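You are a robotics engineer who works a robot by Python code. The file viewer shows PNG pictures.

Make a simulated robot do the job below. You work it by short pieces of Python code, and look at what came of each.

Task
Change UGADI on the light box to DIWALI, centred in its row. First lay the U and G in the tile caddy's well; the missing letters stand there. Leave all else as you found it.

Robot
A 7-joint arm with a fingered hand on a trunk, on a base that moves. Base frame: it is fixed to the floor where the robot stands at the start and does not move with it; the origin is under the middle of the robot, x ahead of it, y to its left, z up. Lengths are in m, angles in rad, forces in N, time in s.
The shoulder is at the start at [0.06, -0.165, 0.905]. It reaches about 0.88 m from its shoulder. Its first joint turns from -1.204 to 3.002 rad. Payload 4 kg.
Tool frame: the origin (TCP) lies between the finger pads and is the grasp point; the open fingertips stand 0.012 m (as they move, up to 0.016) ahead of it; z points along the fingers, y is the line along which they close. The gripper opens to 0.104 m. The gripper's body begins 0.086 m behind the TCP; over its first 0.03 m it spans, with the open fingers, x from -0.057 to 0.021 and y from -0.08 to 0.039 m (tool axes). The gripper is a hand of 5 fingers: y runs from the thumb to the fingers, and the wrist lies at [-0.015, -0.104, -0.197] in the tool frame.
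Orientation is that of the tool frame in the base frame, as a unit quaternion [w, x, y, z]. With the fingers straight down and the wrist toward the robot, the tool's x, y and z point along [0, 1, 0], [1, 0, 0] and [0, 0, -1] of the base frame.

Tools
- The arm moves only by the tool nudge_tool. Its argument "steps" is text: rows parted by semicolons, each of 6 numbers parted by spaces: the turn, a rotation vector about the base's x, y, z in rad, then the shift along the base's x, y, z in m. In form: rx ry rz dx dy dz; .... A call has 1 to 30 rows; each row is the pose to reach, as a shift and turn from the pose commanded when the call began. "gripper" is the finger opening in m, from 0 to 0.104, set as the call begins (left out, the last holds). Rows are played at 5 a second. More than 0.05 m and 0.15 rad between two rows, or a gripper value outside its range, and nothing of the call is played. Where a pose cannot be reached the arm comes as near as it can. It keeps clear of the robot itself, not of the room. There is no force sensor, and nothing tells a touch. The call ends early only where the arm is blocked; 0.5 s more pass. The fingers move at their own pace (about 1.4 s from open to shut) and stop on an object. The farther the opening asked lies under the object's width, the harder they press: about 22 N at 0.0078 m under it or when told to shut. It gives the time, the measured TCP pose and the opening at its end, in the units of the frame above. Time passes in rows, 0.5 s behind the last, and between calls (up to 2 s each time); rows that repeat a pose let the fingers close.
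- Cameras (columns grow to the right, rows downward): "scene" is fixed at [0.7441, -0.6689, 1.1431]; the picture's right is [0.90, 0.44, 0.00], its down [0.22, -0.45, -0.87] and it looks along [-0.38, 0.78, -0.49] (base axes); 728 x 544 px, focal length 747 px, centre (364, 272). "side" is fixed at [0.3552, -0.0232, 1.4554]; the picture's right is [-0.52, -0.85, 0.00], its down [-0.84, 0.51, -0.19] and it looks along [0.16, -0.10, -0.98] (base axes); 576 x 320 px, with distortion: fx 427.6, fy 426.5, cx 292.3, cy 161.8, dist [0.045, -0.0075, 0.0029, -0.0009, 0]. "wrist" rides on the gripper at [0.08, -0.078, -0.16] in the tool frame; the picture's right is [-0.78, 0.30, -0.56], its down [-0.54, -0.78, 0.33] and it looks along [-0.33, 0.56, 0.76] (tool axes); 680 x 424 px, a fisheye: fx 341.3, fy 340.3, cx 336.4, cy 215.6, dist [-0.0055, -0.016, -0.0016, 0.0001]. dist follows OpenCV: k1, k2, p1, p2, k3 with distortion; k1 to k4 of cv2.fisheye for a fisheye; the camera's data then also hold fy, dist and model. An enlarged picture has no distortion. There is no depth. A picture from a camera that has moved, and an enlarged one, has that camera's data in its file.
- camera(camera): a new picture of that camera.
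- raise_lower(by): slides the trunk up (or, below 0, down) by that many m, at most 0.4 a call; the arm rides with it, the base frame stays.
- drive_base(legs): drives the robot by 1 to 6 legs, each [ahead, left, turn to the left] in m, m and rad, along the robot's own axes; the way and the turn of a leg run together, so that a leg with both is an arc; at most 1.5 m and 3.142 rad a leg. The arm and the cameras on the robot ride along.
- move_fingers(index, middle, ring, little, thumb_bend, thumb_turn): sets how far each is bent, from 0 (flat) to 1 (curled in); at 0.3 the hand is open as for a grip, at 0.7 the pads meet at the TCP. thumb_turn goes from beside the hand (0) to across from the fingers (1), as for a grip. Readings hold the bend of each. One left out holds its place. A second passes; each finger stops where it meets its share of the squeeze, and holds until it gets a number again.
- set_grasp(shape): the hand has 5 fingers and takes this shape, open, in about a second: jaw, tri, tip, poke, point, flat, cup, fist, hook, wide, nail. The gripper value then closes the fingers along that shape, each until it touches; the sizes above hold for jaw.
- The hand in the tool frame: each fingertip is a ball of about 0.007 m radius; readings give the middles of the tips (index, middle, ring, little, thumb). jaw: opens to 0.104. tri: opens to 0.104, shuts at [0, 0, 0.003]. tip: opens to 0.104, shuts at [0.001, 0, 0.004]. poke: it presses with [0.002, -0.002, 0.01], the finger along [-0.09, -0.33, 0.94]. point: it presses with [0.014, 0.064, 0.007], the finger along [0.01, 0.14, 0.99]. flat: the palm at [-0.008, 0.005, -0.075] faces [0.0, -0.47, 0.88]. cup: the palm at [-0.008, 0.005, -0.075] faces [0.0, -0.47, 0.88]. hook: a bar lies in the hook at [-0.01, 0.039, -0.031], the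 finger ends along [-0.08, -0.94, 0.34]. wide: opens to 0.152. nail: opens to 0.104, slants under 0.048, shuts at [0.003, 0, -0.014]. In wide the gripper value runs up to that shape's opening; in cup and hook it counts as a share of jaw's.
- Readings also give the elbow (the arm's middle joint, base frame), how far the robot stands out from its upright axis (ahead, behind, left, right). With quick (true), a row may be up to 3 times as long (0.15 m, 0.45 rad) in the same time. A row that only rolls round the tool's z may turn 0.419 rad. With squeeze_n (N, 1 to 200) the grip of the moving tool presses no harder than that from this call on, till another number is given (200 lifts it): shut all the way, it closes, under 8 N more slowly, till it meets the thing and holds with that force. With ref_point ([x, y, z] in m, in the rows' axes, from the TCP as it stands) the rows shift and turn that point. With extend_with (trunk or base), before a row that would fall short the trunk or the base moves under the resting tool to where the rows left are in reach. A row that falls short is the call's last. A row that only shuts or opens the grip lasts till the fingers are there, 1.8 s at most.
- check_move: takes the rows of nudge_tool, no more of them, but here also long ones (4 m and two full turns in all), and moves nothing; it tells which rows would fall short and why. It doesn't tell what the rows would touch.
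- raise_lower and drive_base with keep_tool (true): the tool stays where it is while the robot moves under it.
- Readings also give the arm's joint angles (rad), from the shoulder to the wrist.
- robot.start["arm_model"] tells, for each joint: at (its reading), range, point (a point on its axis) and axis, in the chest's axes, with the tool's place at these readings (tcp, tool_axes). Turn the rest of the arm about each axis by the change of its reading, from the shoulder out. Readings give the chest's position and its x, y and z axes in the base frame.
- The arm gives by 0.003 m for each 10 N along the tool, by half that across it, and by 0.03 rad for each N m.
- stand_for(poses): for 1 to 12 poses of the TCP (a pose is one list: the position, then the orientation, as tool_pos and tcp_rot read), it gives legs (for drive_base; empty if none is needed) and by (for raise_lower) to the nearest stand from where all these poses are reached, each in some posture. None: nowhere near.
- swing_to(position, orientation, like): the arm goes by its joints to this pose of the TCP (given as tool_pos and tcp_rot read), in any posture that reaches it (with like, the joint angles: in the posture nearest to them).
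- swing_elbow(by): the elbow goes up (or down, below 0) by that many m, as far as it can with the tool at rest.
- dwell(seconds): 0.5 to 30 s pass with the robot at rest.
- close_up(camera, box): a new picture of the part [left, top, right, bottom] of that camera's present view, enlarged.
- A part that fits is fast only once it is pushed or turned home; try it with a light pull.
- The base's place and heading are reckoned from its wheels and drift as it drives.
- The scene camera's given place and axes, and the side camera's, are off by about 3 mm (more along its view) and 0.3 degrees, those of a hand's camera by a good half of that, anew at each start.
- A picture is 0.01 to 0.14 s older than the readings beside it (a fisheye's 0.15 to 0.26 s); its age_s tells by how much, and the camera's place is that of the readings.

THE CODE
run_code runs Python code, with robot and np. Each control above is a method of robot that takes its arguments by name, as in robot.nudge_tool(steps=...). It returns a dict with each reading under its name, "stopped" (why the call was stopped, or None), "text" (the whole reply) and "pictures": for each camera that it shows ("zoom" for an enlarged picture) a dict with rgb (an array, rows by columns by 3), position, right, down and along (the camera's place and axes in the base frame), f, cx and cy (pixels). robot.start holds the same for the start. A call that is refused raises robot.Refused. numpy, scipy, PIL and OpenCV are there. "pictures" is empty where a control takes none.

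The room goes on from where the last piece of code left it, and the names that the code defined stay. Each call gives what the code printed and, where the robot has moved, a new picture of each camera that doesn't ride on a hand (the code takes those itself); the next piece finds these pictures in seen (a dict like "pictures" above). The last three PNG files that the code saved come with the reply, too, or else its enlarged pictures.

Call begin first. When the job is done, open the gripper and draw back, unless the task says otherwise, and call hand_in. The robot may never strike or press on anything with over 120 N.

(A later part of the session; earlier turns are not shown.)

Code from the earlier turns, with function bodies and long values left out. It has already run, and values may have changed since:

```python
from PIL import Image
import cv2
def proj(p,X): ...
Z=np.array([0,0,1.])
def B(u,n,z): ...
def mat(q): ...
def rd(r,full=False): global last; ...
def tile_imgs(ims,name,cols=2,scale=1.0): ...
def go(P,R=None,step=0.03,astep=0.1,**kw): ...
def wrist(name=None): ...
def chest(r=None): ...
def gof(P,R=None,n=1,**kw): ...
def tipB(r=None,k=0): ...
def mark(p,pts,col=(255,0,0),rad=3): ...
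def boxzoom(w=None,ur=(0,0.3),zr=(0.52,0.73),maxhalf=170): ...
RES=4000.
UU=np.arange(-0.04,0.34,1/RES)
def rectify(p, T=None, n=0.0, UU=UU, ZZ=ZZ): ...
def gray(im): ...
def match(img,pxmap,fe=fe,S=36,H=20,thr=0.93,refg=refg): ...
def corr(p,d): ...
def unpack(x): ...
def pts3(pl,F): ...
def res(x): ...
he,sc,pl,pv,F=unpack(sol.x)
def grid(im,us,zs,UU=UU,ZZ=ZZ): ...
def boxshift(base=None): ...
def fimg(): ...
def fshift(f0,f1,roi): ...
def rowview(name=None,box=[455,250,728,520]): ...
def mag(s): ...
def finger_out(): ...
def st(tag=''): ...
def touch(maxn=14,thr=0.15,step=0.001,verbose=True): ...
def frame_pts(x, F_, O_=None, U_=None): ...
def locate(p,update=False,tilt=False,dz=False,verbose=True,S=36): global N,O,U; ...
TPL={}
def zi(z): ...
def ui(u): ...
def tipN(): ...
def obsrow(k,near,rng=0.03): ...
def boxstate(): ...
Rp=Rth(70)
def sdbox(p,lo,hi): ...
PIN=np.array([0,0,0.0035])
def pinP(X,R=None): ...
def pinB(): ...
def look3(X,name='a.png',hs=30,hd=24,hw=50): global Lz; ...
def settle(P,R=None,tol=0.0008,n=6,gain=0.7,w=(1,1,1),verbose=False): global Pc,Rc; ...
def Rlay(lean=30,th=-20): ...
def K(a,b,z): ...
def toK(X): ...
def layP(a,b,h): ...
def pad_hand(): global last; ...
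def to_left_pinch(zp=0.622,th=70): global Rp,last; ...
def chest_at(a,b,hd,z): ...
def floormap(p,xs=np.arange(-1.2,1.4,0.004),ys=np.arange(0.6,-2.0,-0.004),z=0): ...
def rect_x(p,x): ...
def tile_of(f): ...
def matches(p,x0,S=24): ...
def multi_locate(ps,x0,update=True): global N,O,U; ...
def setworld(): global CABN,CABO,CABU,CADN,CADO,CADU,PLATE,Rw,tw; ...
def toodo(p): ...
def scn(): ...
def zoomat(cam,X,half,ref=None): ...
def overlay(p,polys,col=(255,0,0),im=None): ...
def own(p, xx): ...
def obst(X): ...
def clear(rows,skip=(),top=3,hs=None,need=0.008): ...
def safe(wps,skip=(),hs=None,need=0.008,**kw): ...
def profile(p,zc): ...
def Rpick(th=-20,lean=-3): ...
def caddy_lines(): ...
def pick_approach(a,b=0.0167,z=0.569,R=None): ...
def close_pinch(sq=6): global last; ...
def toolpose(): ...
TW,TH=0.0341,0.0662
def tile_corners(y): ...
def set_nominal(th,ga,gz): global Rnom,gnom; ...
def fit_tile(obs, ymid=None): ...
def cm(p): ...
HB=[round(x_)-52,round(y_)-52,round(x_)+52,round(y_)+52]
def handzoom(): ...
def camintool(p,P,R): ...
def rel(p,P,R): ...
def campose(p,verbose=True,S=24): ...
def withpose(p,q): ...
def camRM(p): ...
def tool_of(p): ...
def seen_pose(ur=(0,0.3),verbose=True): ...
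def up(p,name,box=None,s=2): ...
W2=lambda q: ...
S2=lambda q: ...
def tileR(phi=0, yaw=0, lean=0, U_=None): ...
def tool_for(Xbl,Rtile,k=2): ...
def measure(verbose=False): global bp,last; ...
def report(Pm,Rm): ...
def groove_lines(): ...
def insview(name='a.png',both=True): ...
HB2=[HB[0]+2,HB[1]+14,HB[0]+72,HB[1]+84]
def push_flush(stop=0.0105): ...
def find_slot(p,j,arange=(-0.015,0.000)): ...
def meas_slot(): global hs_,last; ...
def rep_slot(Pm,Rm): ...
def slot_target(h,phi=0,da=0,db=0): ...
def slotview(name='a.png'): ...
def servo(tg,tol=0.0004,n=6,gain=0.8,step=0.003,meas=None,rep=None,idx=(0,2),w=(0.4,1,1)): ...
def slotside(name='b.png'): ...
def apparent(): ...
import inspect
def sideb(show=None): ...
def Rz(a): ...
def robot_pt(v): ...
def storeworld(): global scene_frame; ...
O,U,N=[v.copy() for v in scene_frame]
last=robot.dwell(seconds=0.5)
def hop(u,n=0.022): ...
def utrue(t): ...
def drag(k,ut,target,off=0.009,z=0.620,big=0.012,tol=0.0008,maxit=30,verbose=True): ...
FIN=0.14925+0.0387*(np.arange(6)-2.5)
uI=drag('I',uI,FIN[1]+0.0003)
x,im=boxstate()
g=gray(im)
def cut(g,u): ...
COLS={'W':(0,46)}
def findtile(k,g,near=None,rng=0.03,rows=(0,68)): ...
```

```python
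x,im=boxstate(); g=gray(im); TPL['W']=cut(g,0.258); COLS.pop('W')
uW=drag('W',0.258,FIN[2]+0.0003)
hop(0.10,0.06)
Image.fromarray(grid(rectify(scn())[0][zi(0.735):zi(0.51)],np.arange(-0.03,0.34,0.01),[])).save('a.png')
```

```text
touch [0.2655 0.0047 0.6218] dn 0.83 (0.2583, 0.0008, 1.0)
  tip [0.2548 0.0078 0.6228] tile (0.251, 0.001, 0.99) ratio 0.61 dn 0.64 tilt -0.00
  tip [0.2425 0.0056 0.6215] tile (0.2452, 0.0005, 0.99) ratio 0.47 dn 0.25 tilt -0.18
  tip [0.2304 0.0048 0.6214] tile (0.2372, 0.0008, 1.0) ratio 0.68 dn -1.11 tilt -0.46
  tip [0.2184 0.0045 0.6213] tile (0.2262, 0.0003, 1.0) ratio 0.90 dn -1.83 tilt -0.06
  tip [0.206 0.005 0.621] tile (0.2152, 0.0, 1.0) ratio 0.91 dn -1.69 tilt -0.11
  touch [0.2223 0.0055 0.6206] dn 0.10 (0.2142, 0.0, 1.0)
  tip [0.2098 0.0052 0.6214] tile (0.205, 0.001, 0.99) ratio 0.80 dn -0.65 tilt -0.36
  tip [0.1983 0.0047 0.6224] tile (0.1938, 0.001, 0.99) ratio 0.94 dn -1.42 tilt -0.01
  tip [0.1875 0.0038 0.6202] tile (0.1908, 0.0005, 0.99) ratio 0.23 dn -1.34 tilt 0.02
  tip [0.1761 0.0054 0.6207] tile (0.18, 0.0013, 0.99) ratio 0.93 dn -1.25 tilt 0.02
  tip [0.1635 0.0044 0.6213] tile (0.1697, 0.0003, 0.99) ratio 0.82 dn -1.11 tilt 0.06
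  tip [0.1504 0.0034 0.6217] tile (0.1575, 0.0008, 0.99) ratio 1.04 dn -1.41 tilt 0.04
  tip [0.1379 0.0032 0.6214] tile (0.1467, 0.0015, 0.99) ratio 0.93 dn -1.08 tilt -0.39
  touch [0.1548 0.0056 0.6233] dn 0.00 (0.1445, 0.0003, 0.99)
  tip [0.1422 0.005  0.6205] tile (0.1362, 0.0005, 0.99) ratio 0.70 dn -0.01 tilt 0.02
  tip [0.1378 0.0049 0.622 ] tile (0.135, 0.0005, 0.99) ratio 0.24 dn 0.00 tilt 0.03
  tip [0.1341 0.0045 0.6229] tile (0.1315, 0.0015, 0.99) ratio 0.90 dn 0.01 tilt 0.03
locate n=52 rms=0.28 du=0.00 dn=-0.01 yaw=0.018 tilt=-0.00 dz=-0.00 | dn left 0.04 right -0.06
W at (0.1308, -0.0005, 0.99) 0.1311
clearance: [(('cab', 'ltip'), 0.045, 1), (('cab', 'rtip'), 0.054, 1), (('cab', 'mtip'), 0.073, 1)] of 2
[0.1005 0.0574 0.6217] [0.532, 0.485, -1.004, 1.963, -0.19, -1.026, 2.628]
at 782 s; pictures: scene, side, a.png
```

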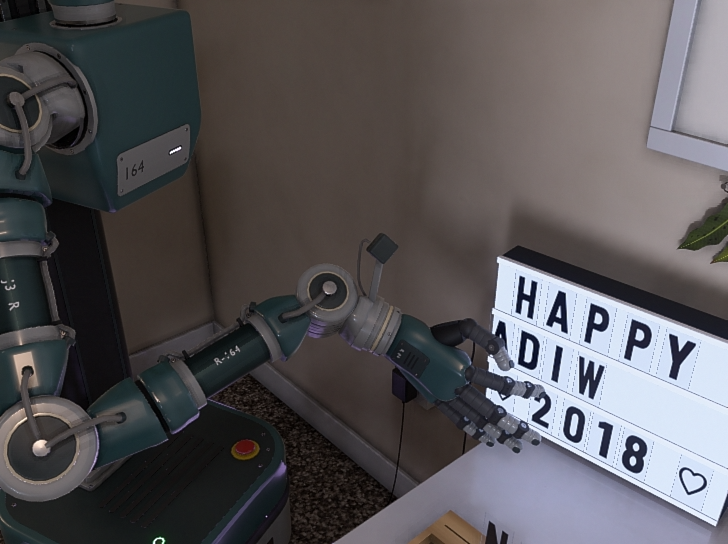

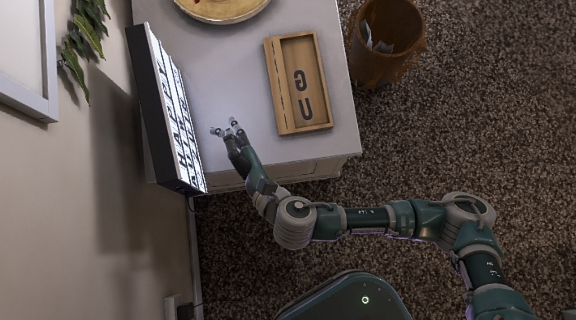

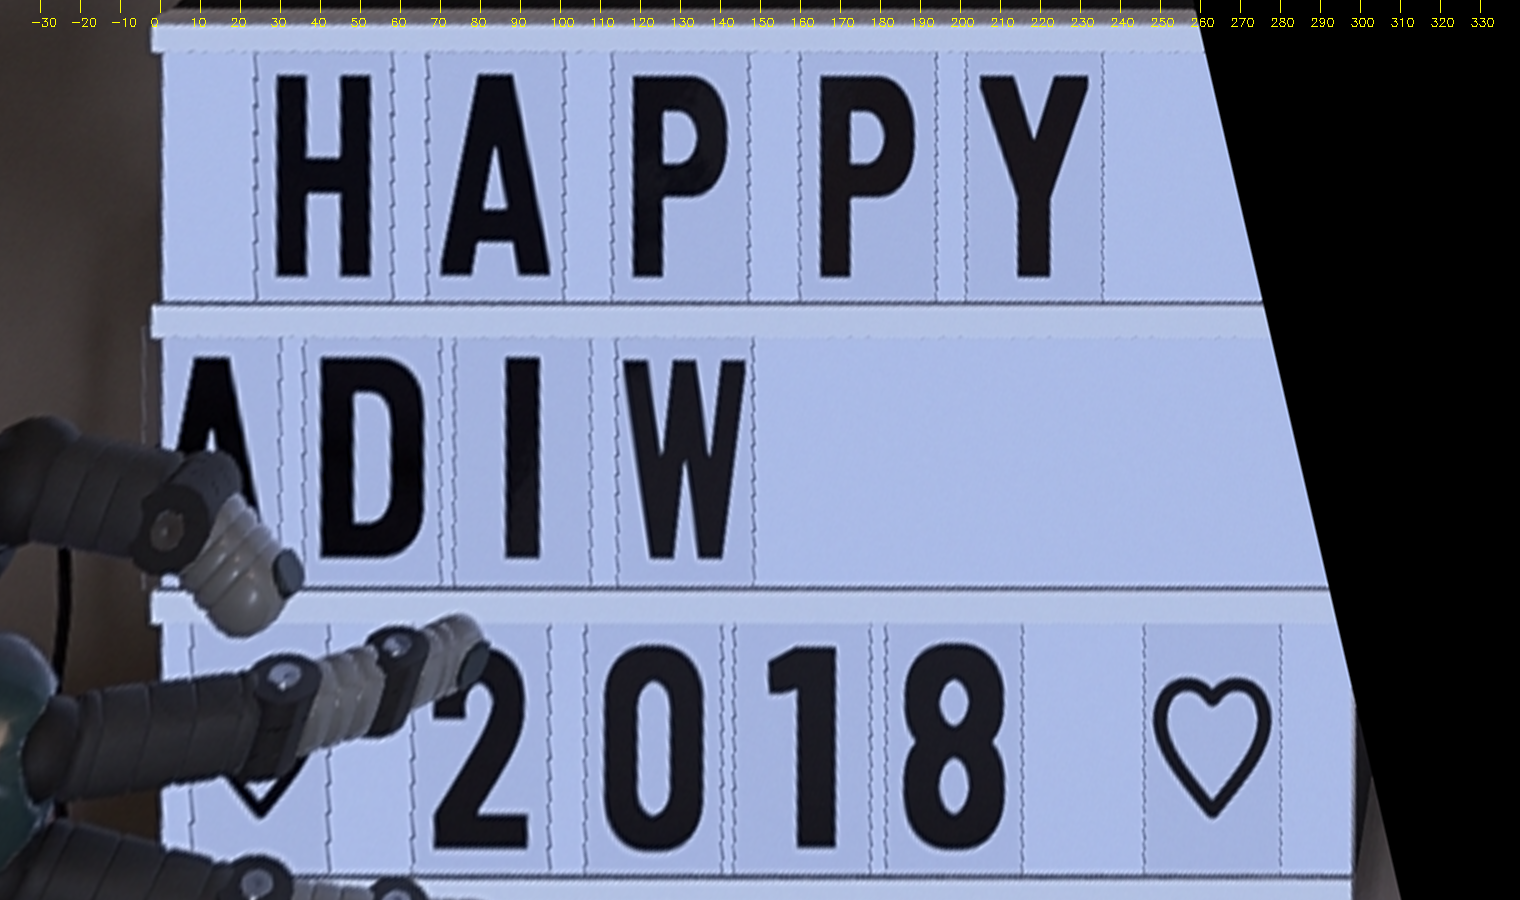

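```python
hop(0.06)
uD=drag('D',0.0525,0.0495)
hop(0.022)
uA=drag('A',0.0125,0.0042,off=0.010)
Image.fromarray(grid(rectify(scn())[0][zi(0.735):zi(0.51)],np.arange(-0.03,0.34,0.01),[])).save('a.png')
```

```text
clearance: [(('box', 'tMCP'), 0.044, 1), (('cab', 'ltip'), 0.046, 1), (('box', 'ttip'), 0.05, 1)] of 2
[0.0603 0.0193 0.6198] [0.503, 0.375, -1.058, 1.981, -0.284, -1.122, 2.63]
  touch [0.0624 0.0033 0.6222] dn -1.66 (0.0535, 0.001, 0.99)
  tip [0.0589 0.0032 0.6213] tile (0.0517, 0.001, 0.99) ratio 0.55 dn -1.52 tilt -0.01
  tip [0.0576 0.0032 0.6218] tile (0.0515, 0.001, 0.99) ratio 0.13 dn -1.53 tilt -0.02
  tip [0.056  0.0034 0.6213] tile (0.0507, 0.001, 0.99) ratio 0.62 dn -1.55 tilt -0.02
locate n=63 rms=0.31 du=-0.13 dn=-0.98 yaw=-0.333 tilt=-0.00 dz=-0.00 | dn left -1.85 right -0.12
D at (0.0507, 0.001, 0.99) 0.05
clearance: [(('box', 'ttip'), 0.05, 1), (('box', 'mtip'), 0.052, 1), (('cab', 'ltip'), 0.053, 0)] of 2
[0.0214 0.0207 0.6202] [0.433, 0.353, -1.086, 2.059, -0.377, -1.196, 2.637]
  touch [0.0209 0.0054 0.6196] dn -0.84 (0.0127, 0.0005, 1.0)
  tip [0.018  0.0048 0.6215] tile (0.0093, 0.001, 1.0) ratio 0.76 dn -0.51 tilt -0.02
  tip [0.0128 0.0055 0.6193] tile (0.006, 0.0013, 0.99) ratio 0.82 dn -0.53 tilt -0.02
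locate n=63 rms=0.33 du=-0.01 dn=-0.25 yaw=-0.107 tilt=-0.00 dz=-0.00 | dn left -0.53 right 0.03
A at (0.0075, 0.0008, 1.0) 0.0069
at 801 s; pictures: scene, side, a.png
```

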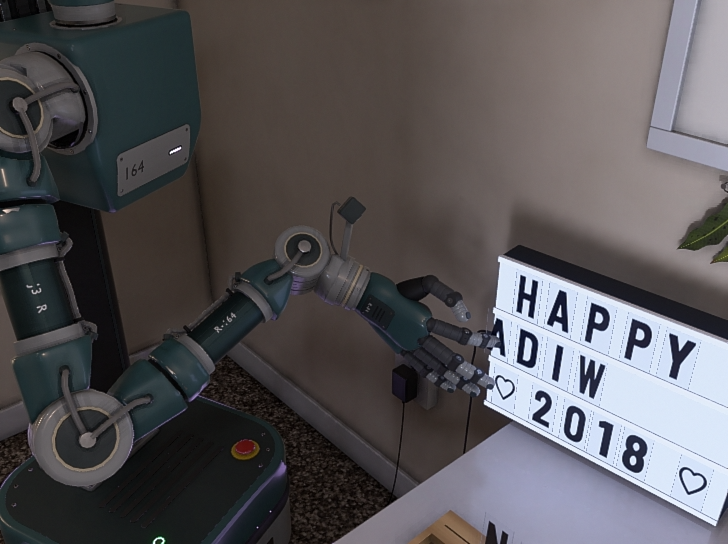

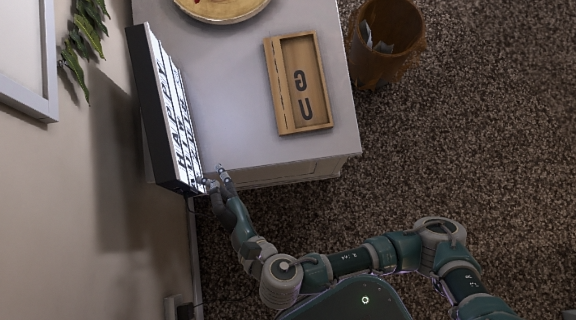

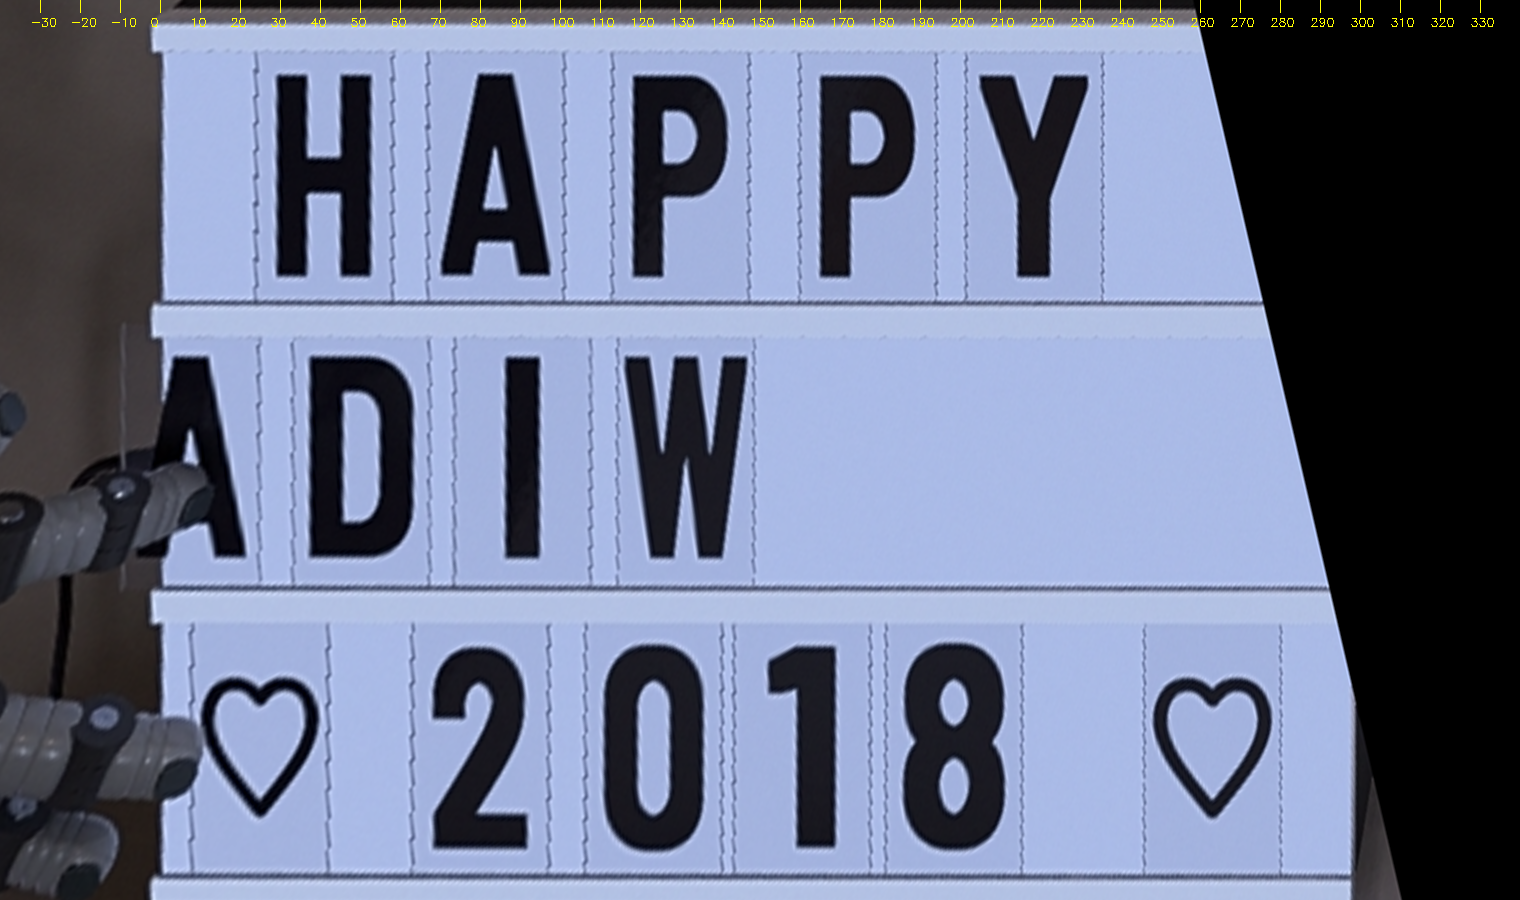

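```python
uA=drag('A',0.0069,0.0028,off=0.010)
x00=locate(toodo(corr(robot.start['pictures']['scene'],sc)),S=120)
Image.fromarray(grid(rectify(scn())[0][zi(0.675):zi(0.57)],np.arange(-0.03,0.34,0.01),[])).save('a.png')
```

```text
touch [0.0167 0.0044 0.6199] dn -0.92 (0.0077, 0.0008, 1.0)
  tip [0.0131 0.0044 0.6192] tile (0.0072, 0.0005, 1.0) ratio 0.06 dn -0.94 tilt -0.06
  tip [0.0079 0.003  0.6202] tile (0.006, 0.0013, 1.0) ratio 0.46 dn -1.29 tilt 0.06
  tip [0.0047 0.0033 0.621 ] tile (0.005, 0.0018, 1.0) ratio 0.65 dn -1.21 tilt 0.04
locate n=63 rms=0.37 du=-0.10 dn=-0.59 yaw=-0.251 tilt=-0.00 dz=-0.00 | dn left -1.24 right 0.06
A at (0.0045, 0.0, 1.0) 0.0045
locate n=39 rms=0.25 du=1.66 dn=14.71 yaw=2.296 tilt=-0.00 dz=0.00 | dn left 20.66 right 8.76
at 808 s; pictures: scene, side, a.png
```

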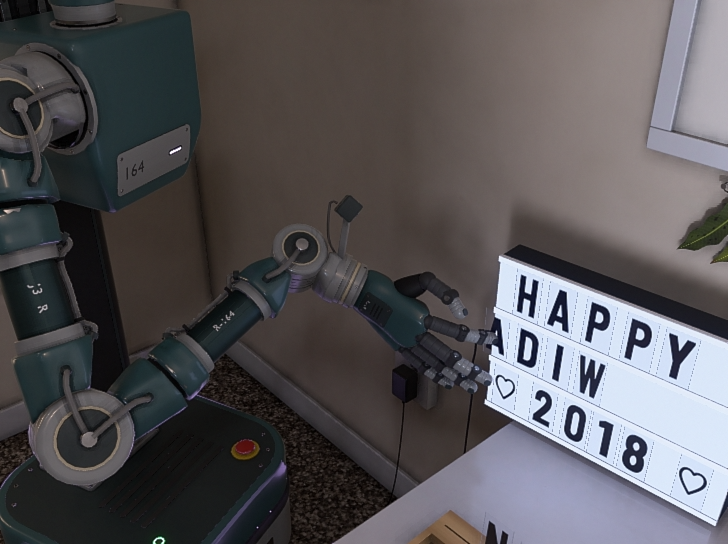

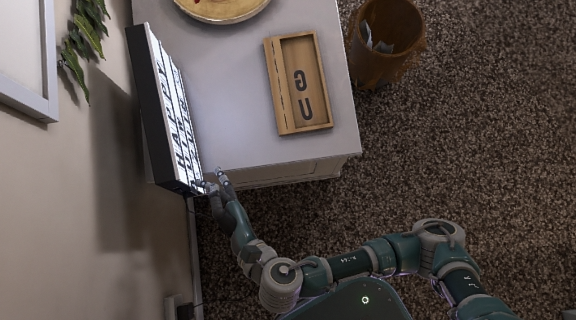

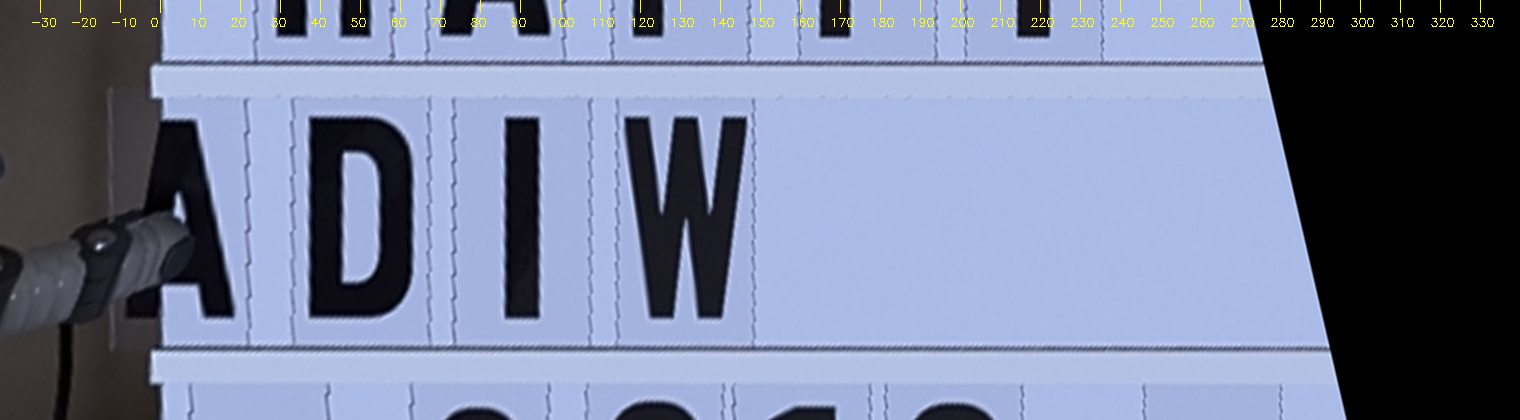

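```python
to_left_pinch(); rd(last,True)
look3(B(-0.009,0,0.622))
```

```text
clearance: [(('box', 'itip'), 0.035, 35), (('box', 'ttip'), 0.038, 36), (('box', 'rPIP'), 0.049, 35)] of 37
[ 0.6 -0.5  1. ]
[-0.0266  0.0005  0.621 ] [-0.0262 -0.0117  0.6201] [-0.0271  0.0149  0.6208] 0.0108
t=826.0 pos=[0.5145, 0.1021, 0.6227] B=[-0.0299  0.0005  0.6222] gap=0.0108 stopped=None
 bend=[0.65, 0.93, 0.95, 0.96, 0.66, 1.0] tips=[[0.0007, 0.0122, 0.0042], [-0.0091, -0.0046, -0.0472], [-0.0244, -0.0073, -0.0561], [-0.037, -0.0082, -0.0607], [0.0004, -0.0144, 0.003]]
 q=[1.281, 0.29, -1.937, 2.018, -0.223, -1.372, 0.435] elbow=[0.3716, -0.2508, 0.7987] base=[0.0006, 0.0061, -0.016] chest=[0.0012, 0.0006, 0.8992]
at 826 s; pictures: scene, side, a.png
```

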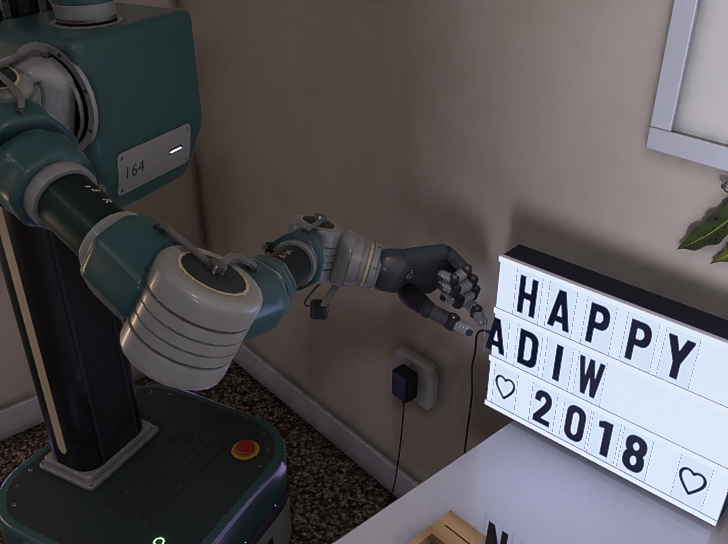

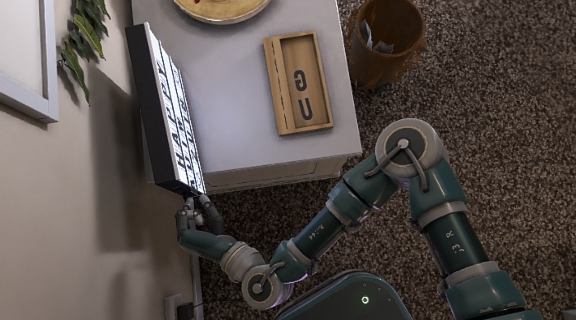

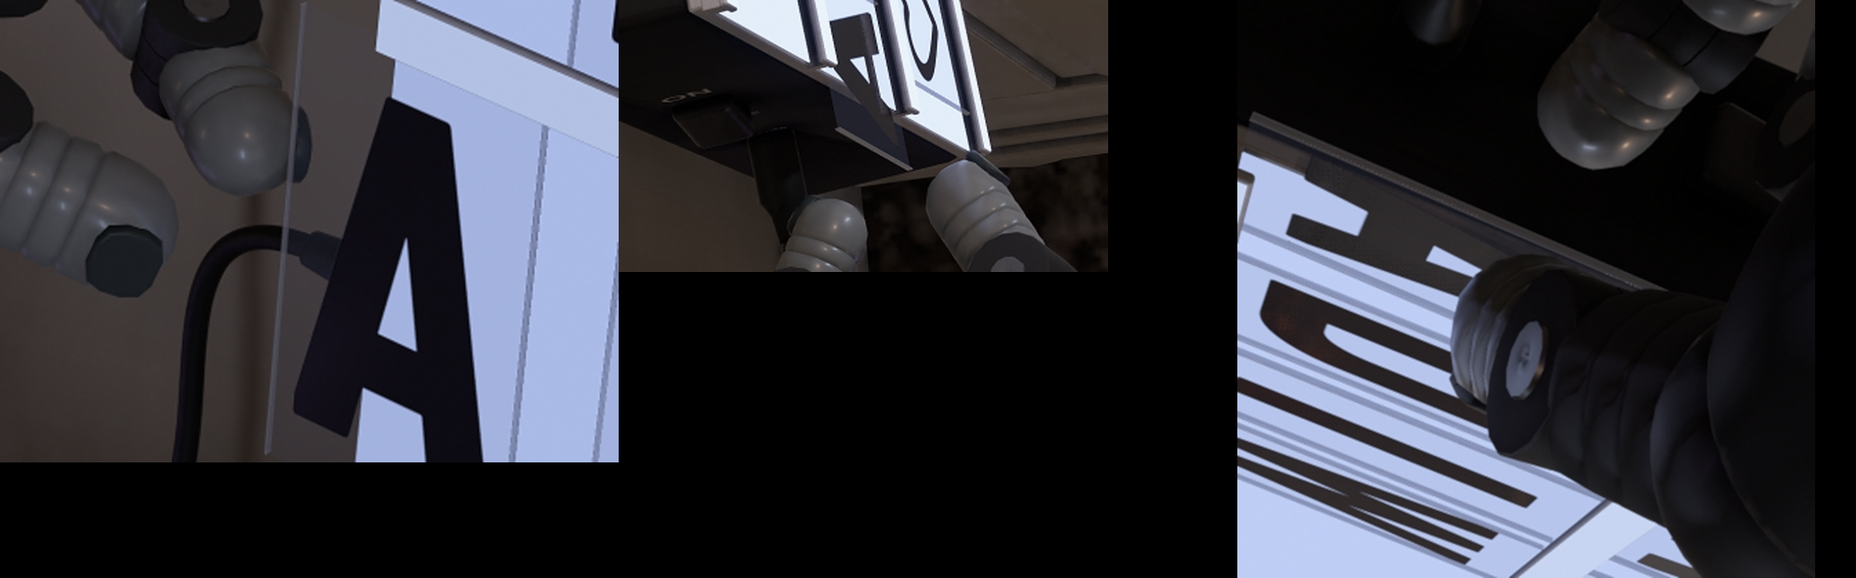

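```python
base=boxshift()
go(pinP(B(-0.012,-0.0003,0.622)),Rp,step=0.004,quiet=True); print(settle(pinP(B(-0.0095,-0.0003,0.622)),Rp,tol=0.0009,w=(1,1,0.4)))
print(pinB(),tipB(),tipB(k=4),boxshift(base)); look3(B(-0.009,0,0.622))
```

```text
[ 0.4  0.4 -0.7]
[-0.0099 -0.0007  0.6227] [-0.0095 -0.0129  0.6218] [-0.0105  0.0137  0.6225] [array([ 0., -0.], dtype=float32), array([-0., -0.], dtype=float32)]
at 828 s; pictures: scene, side, a.png
```

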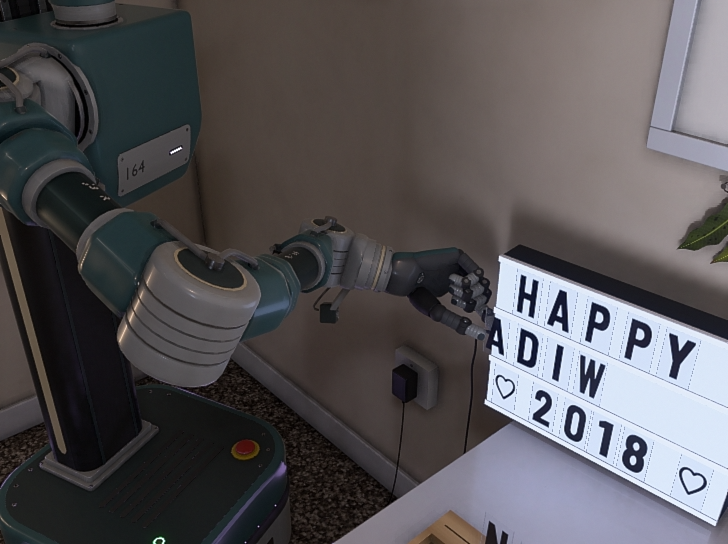

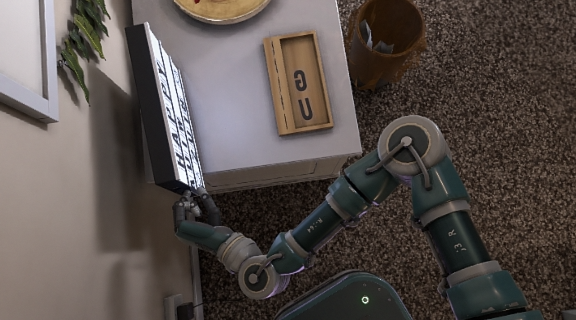

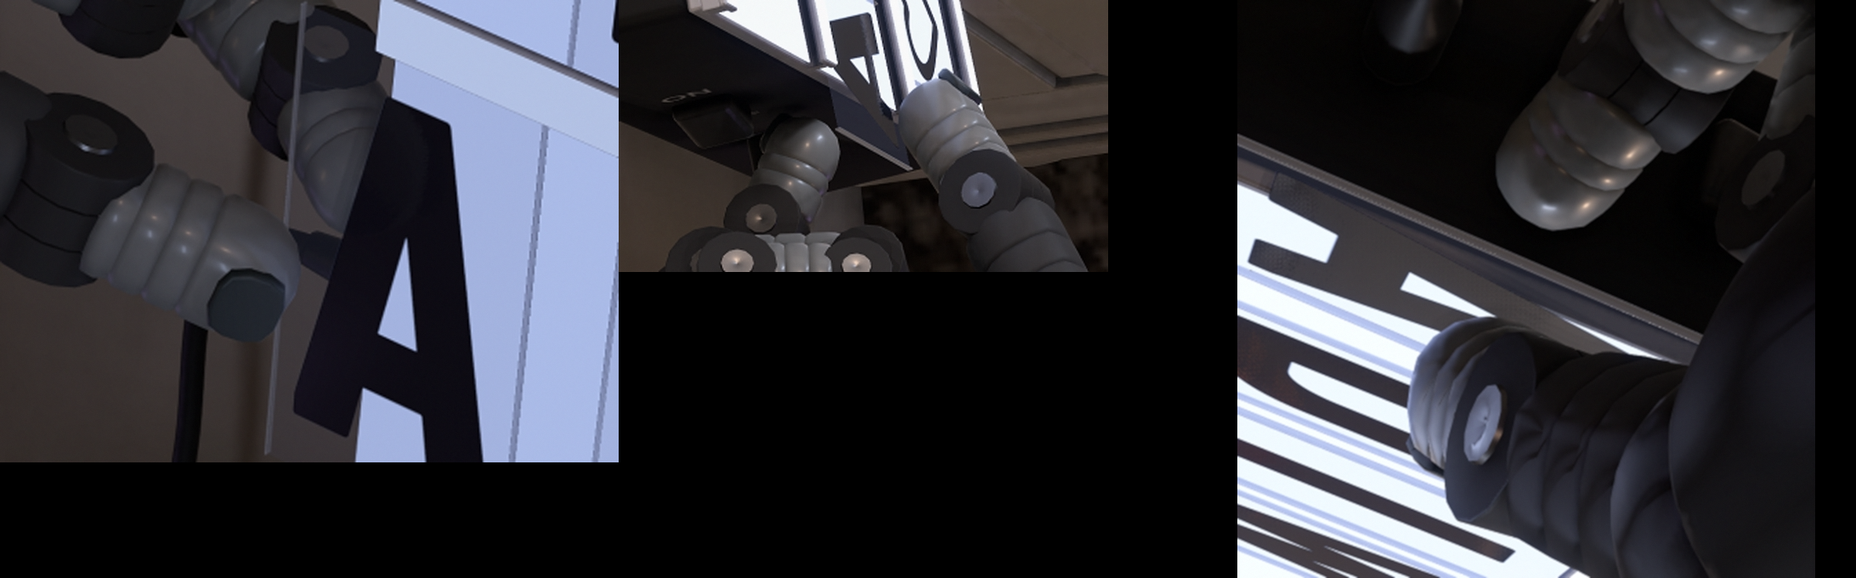

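```python
go(Pc+0.0011*U,quiet=True); print(pinB(),boxshift(base))
close_pinch(); print(pinB(),tipB(),tipB(k=4),boxshift(base)); look3(B(-0.009,0,0.622))
```

```text
[-0.0099 -0.0009  0.6226] [array([ 0., -0.], dtype=float32), array([ 0., -0.], dtype=float32)]
[0.0014, 0.0055, 0.004] [-0.0002, -0.0059, 0.0032] 0.0
[-0.0098 -0.001   0.6224] [-0.0098 -0.0065  0.6209] [-0.01    0.0049  0.6227] [array([ 0.49, -0.28], dtype=float32), array([ 0.02, -0.12], dtype=float32)]
at 832 s; pictures: scene, side, a.png
```

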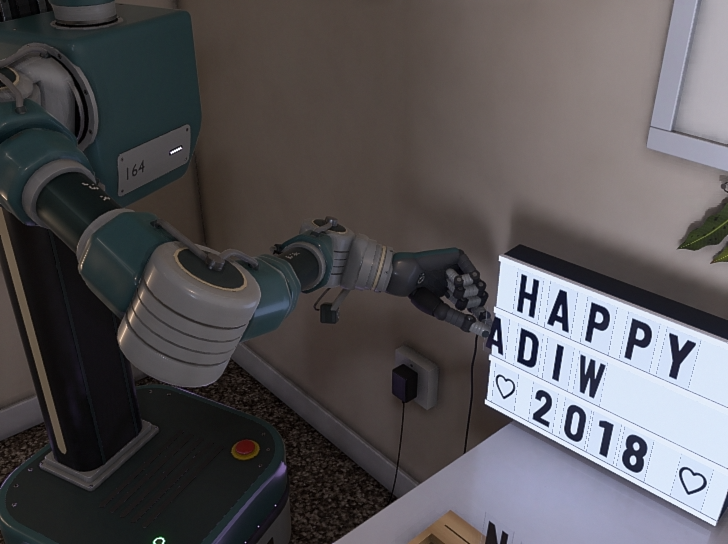

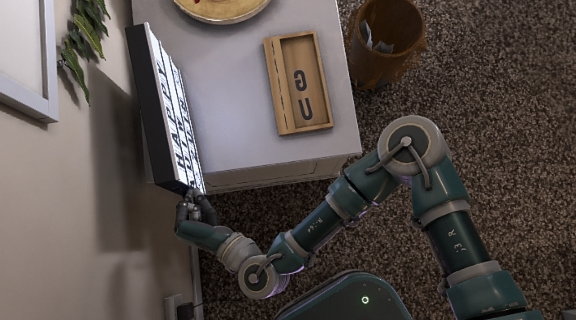

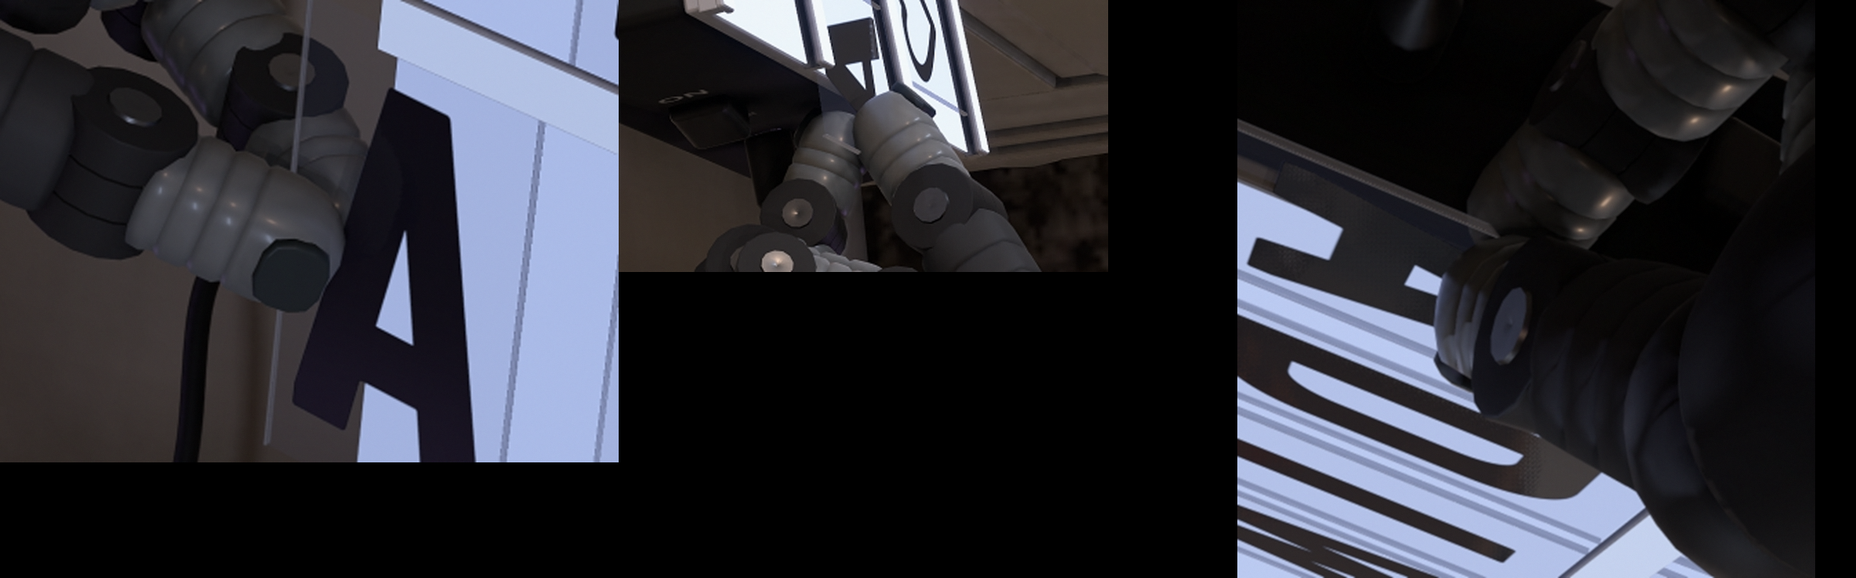

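```python
go(Pc-0.008*U+0.001*N,step=0.002,quiet=True); print(pinB(),boxshift(base)); look3(B(-0.015,0,0.622),hs=40); last=robot.dwell(seconds=0.5); print(last['fingertips'][0],last['fingertips'][4])
```

```text
[-0.0186  0.      0.6232] [array([ 0.52, -0.32], dtype=float32), array([ 0.  , -0.14], dtype=float32)]
[0.0013, 0.0068, 0.0037] [-0.0002, -0.0059, 0.0032]
at 834 s; pictures: scene, side, a.png
```

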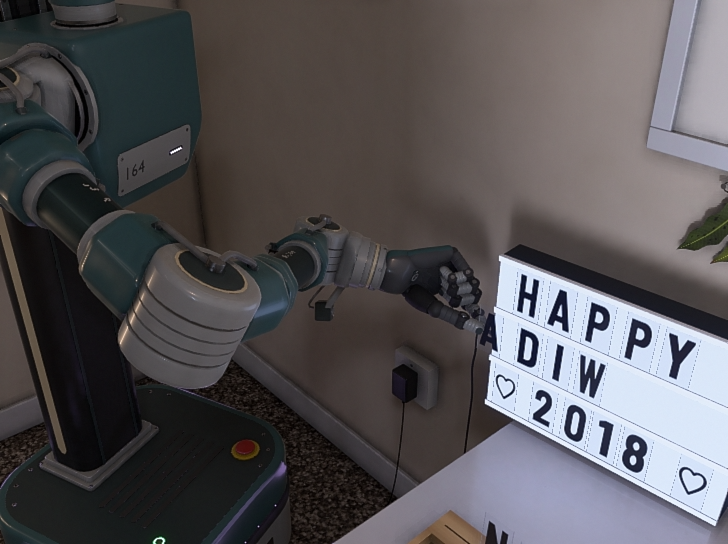

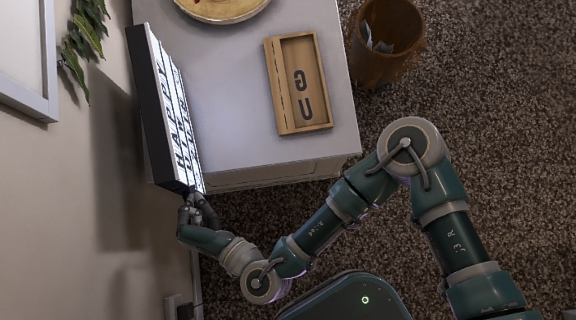

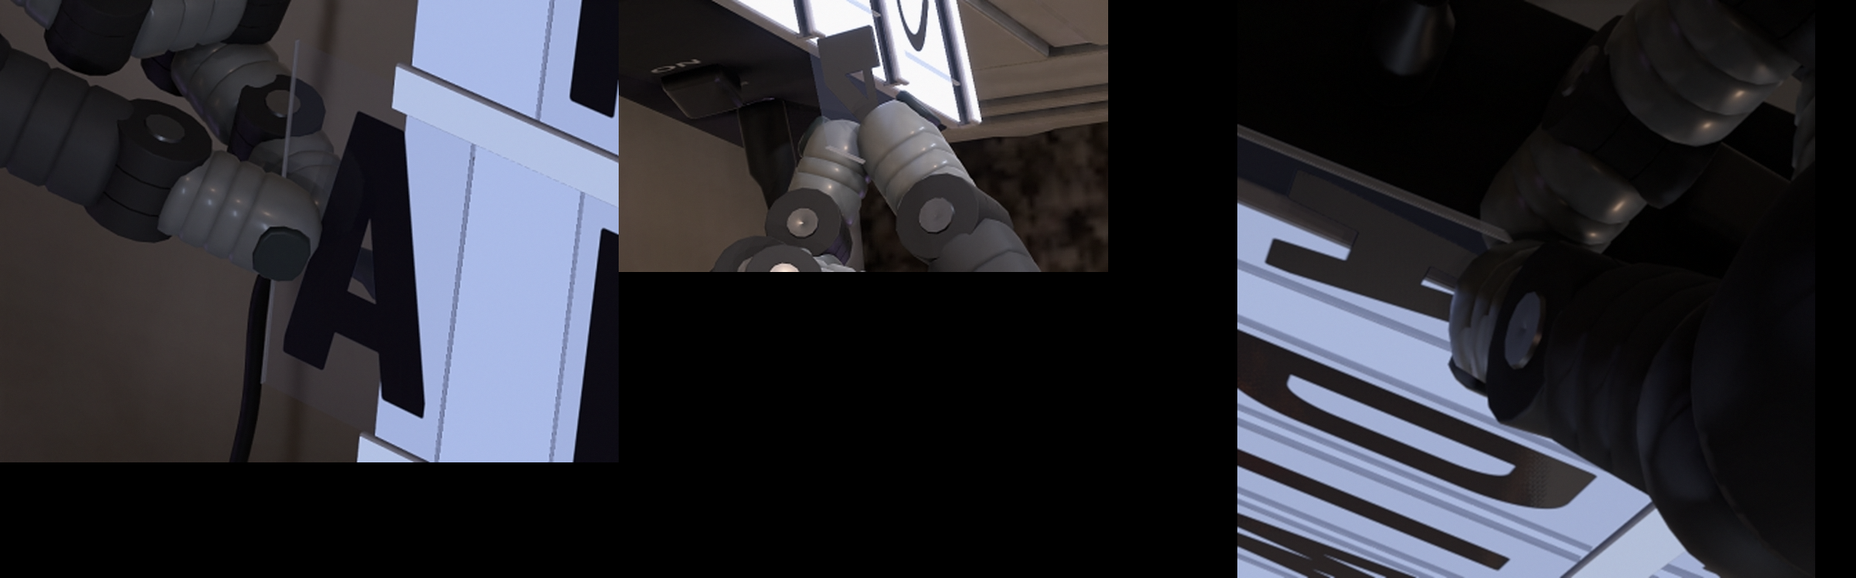

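```python
go(Pc-0.032*U,step=0.004,quiet=True); print(pinB(),boxshift(base))
z_s=zoomat('scene',B(-0.038,0,0.62),45); 
go(Pc-0.01*U+0.03*N+0.005*Z,step=0.008,quiet=True)
last=robot.dwell(seconds=0.5); print(last['fingertips'][0],last['fingertips'][4],HB,HB2)
w=wrist(); X=np.array(last['tool_pos'])+mat(last['tcp_rot'])@PIN+0.012*U
tile_imgs([z_s['rgb'],zoomat('wrist',X,70)['rgb'],zoomat('side',X,24)['rgb']],'a.png',3,0.85)
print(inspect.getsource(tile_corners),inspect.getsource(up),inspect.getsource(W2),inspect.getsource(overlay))
```

```text
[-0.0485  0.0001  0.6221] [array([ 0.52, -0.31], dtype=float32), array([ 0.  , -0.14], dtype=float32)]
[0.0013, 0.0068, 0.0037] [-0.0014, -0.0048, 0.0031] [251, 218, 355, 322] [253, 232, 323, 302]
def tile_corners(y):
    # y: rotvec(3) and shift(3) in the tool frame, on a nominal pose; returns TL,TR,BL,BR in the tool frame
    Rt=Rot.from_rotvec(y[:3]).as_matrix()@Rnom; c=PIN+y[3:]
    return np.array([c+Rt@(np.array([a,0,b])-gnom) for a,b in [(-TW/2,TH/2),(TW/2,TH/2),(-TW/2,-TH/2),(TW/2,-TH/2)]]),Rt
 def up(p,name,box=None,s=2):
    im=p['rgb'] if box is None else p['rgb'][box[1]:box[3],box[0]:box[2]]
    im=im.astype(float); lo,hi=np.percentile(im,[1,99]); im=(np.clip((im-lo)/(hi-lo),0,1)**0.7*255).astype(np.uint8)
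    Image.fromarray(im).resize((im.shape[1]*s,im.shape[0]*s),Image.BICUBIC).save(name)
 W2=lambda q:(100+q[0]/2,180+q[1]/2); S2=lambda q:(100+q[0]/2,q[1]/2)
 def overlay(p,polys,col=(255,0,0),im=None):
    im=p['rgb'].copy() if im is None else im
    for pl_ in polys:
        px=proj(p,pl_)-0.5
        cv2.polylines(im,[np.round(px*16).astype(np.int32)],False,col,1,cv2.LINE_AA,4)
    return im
at 838 s; pictures: scene, side, a.png
```

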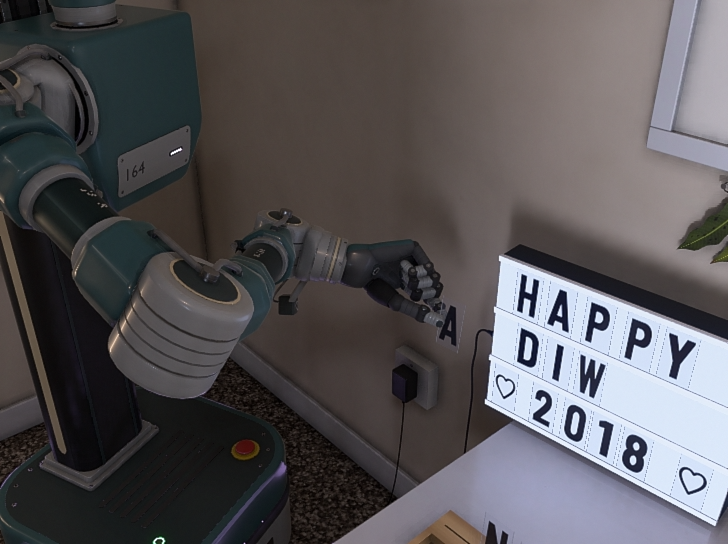

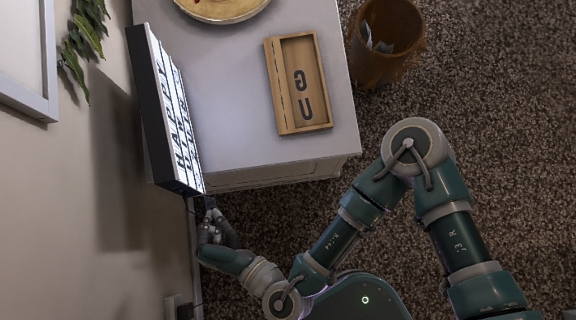

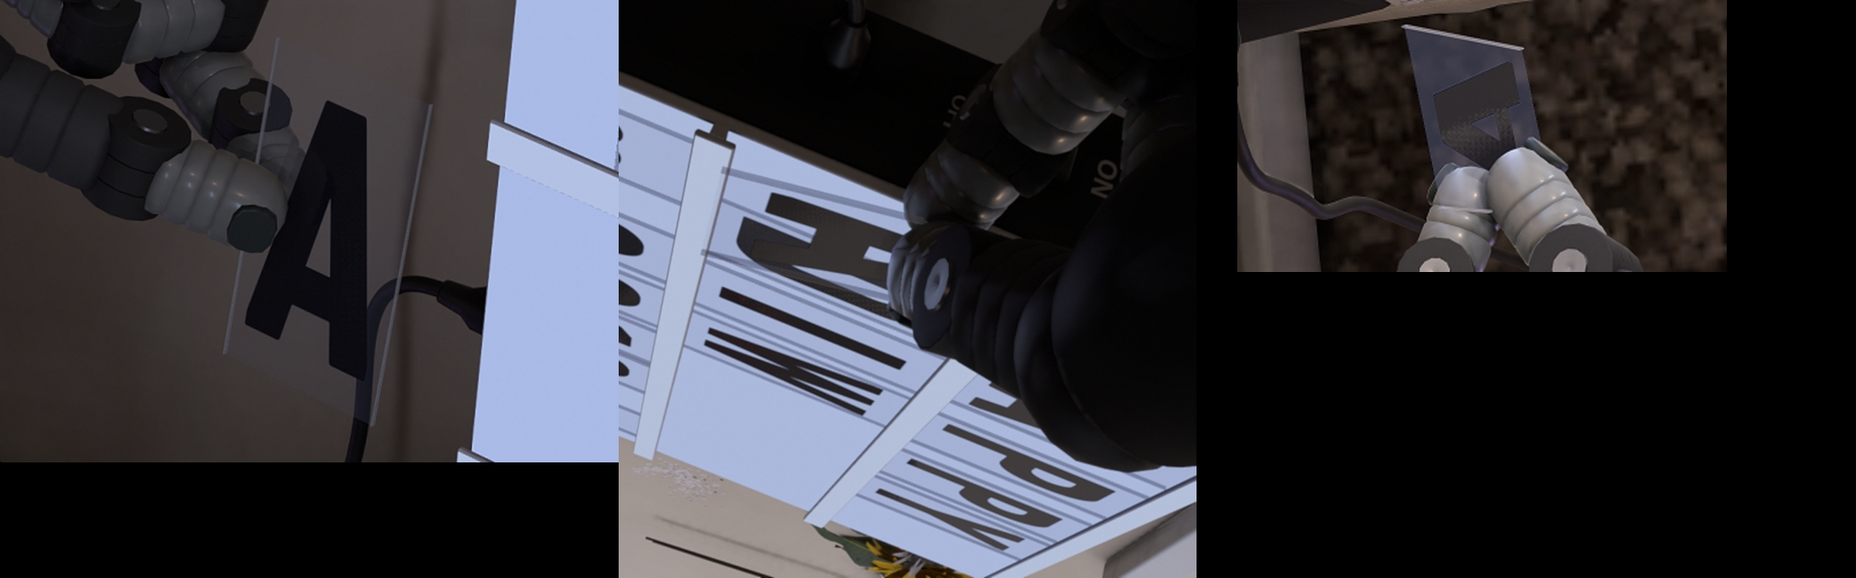

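```python
set_nominal(70,-TW/2+0.003,0.0026); C,Rt=tile_corners(np.zeros(6))
HBr=HB; w=corr(wrist(),he); Pm,Rm=tool_of(w); px=proj(w,Pm+C@Rm.T); print(px)
HB=[235,205,339,309]
h1=handzoom(); Pm,Rm=tool_of(h1); X=Pm+Rm@C.mean(0)
s1=zoomat('scene',X,45); d1=zoomat('side',X,22)
for p_,n_ in ((h1,'a.png'),(s1,'b.png'),(d1,'c.png')):
    print(n_,np.round(2*proj(p_,Pm+C@Rm.T))); up(p_,n_)
```

```text
[[378.3584 295.3013]
 [359.5376 310.0505]
 [270.6269 251.6563]
 [266.1539 272.5289]]
a.png [[1856. 1145.]
 [1619. 1337.]
 [ 501.  589.]
 [ 438.  857.]]
b.png [[572. 100.]
 [933. 261.]
 [534. 812.]
 [881. 982.]]
c.png [[536. 516.]
 [435.  49.]
 [701. 572.]
 [607. 139.]]
at 838 s; pictures: a.png, b.png, c.png
```

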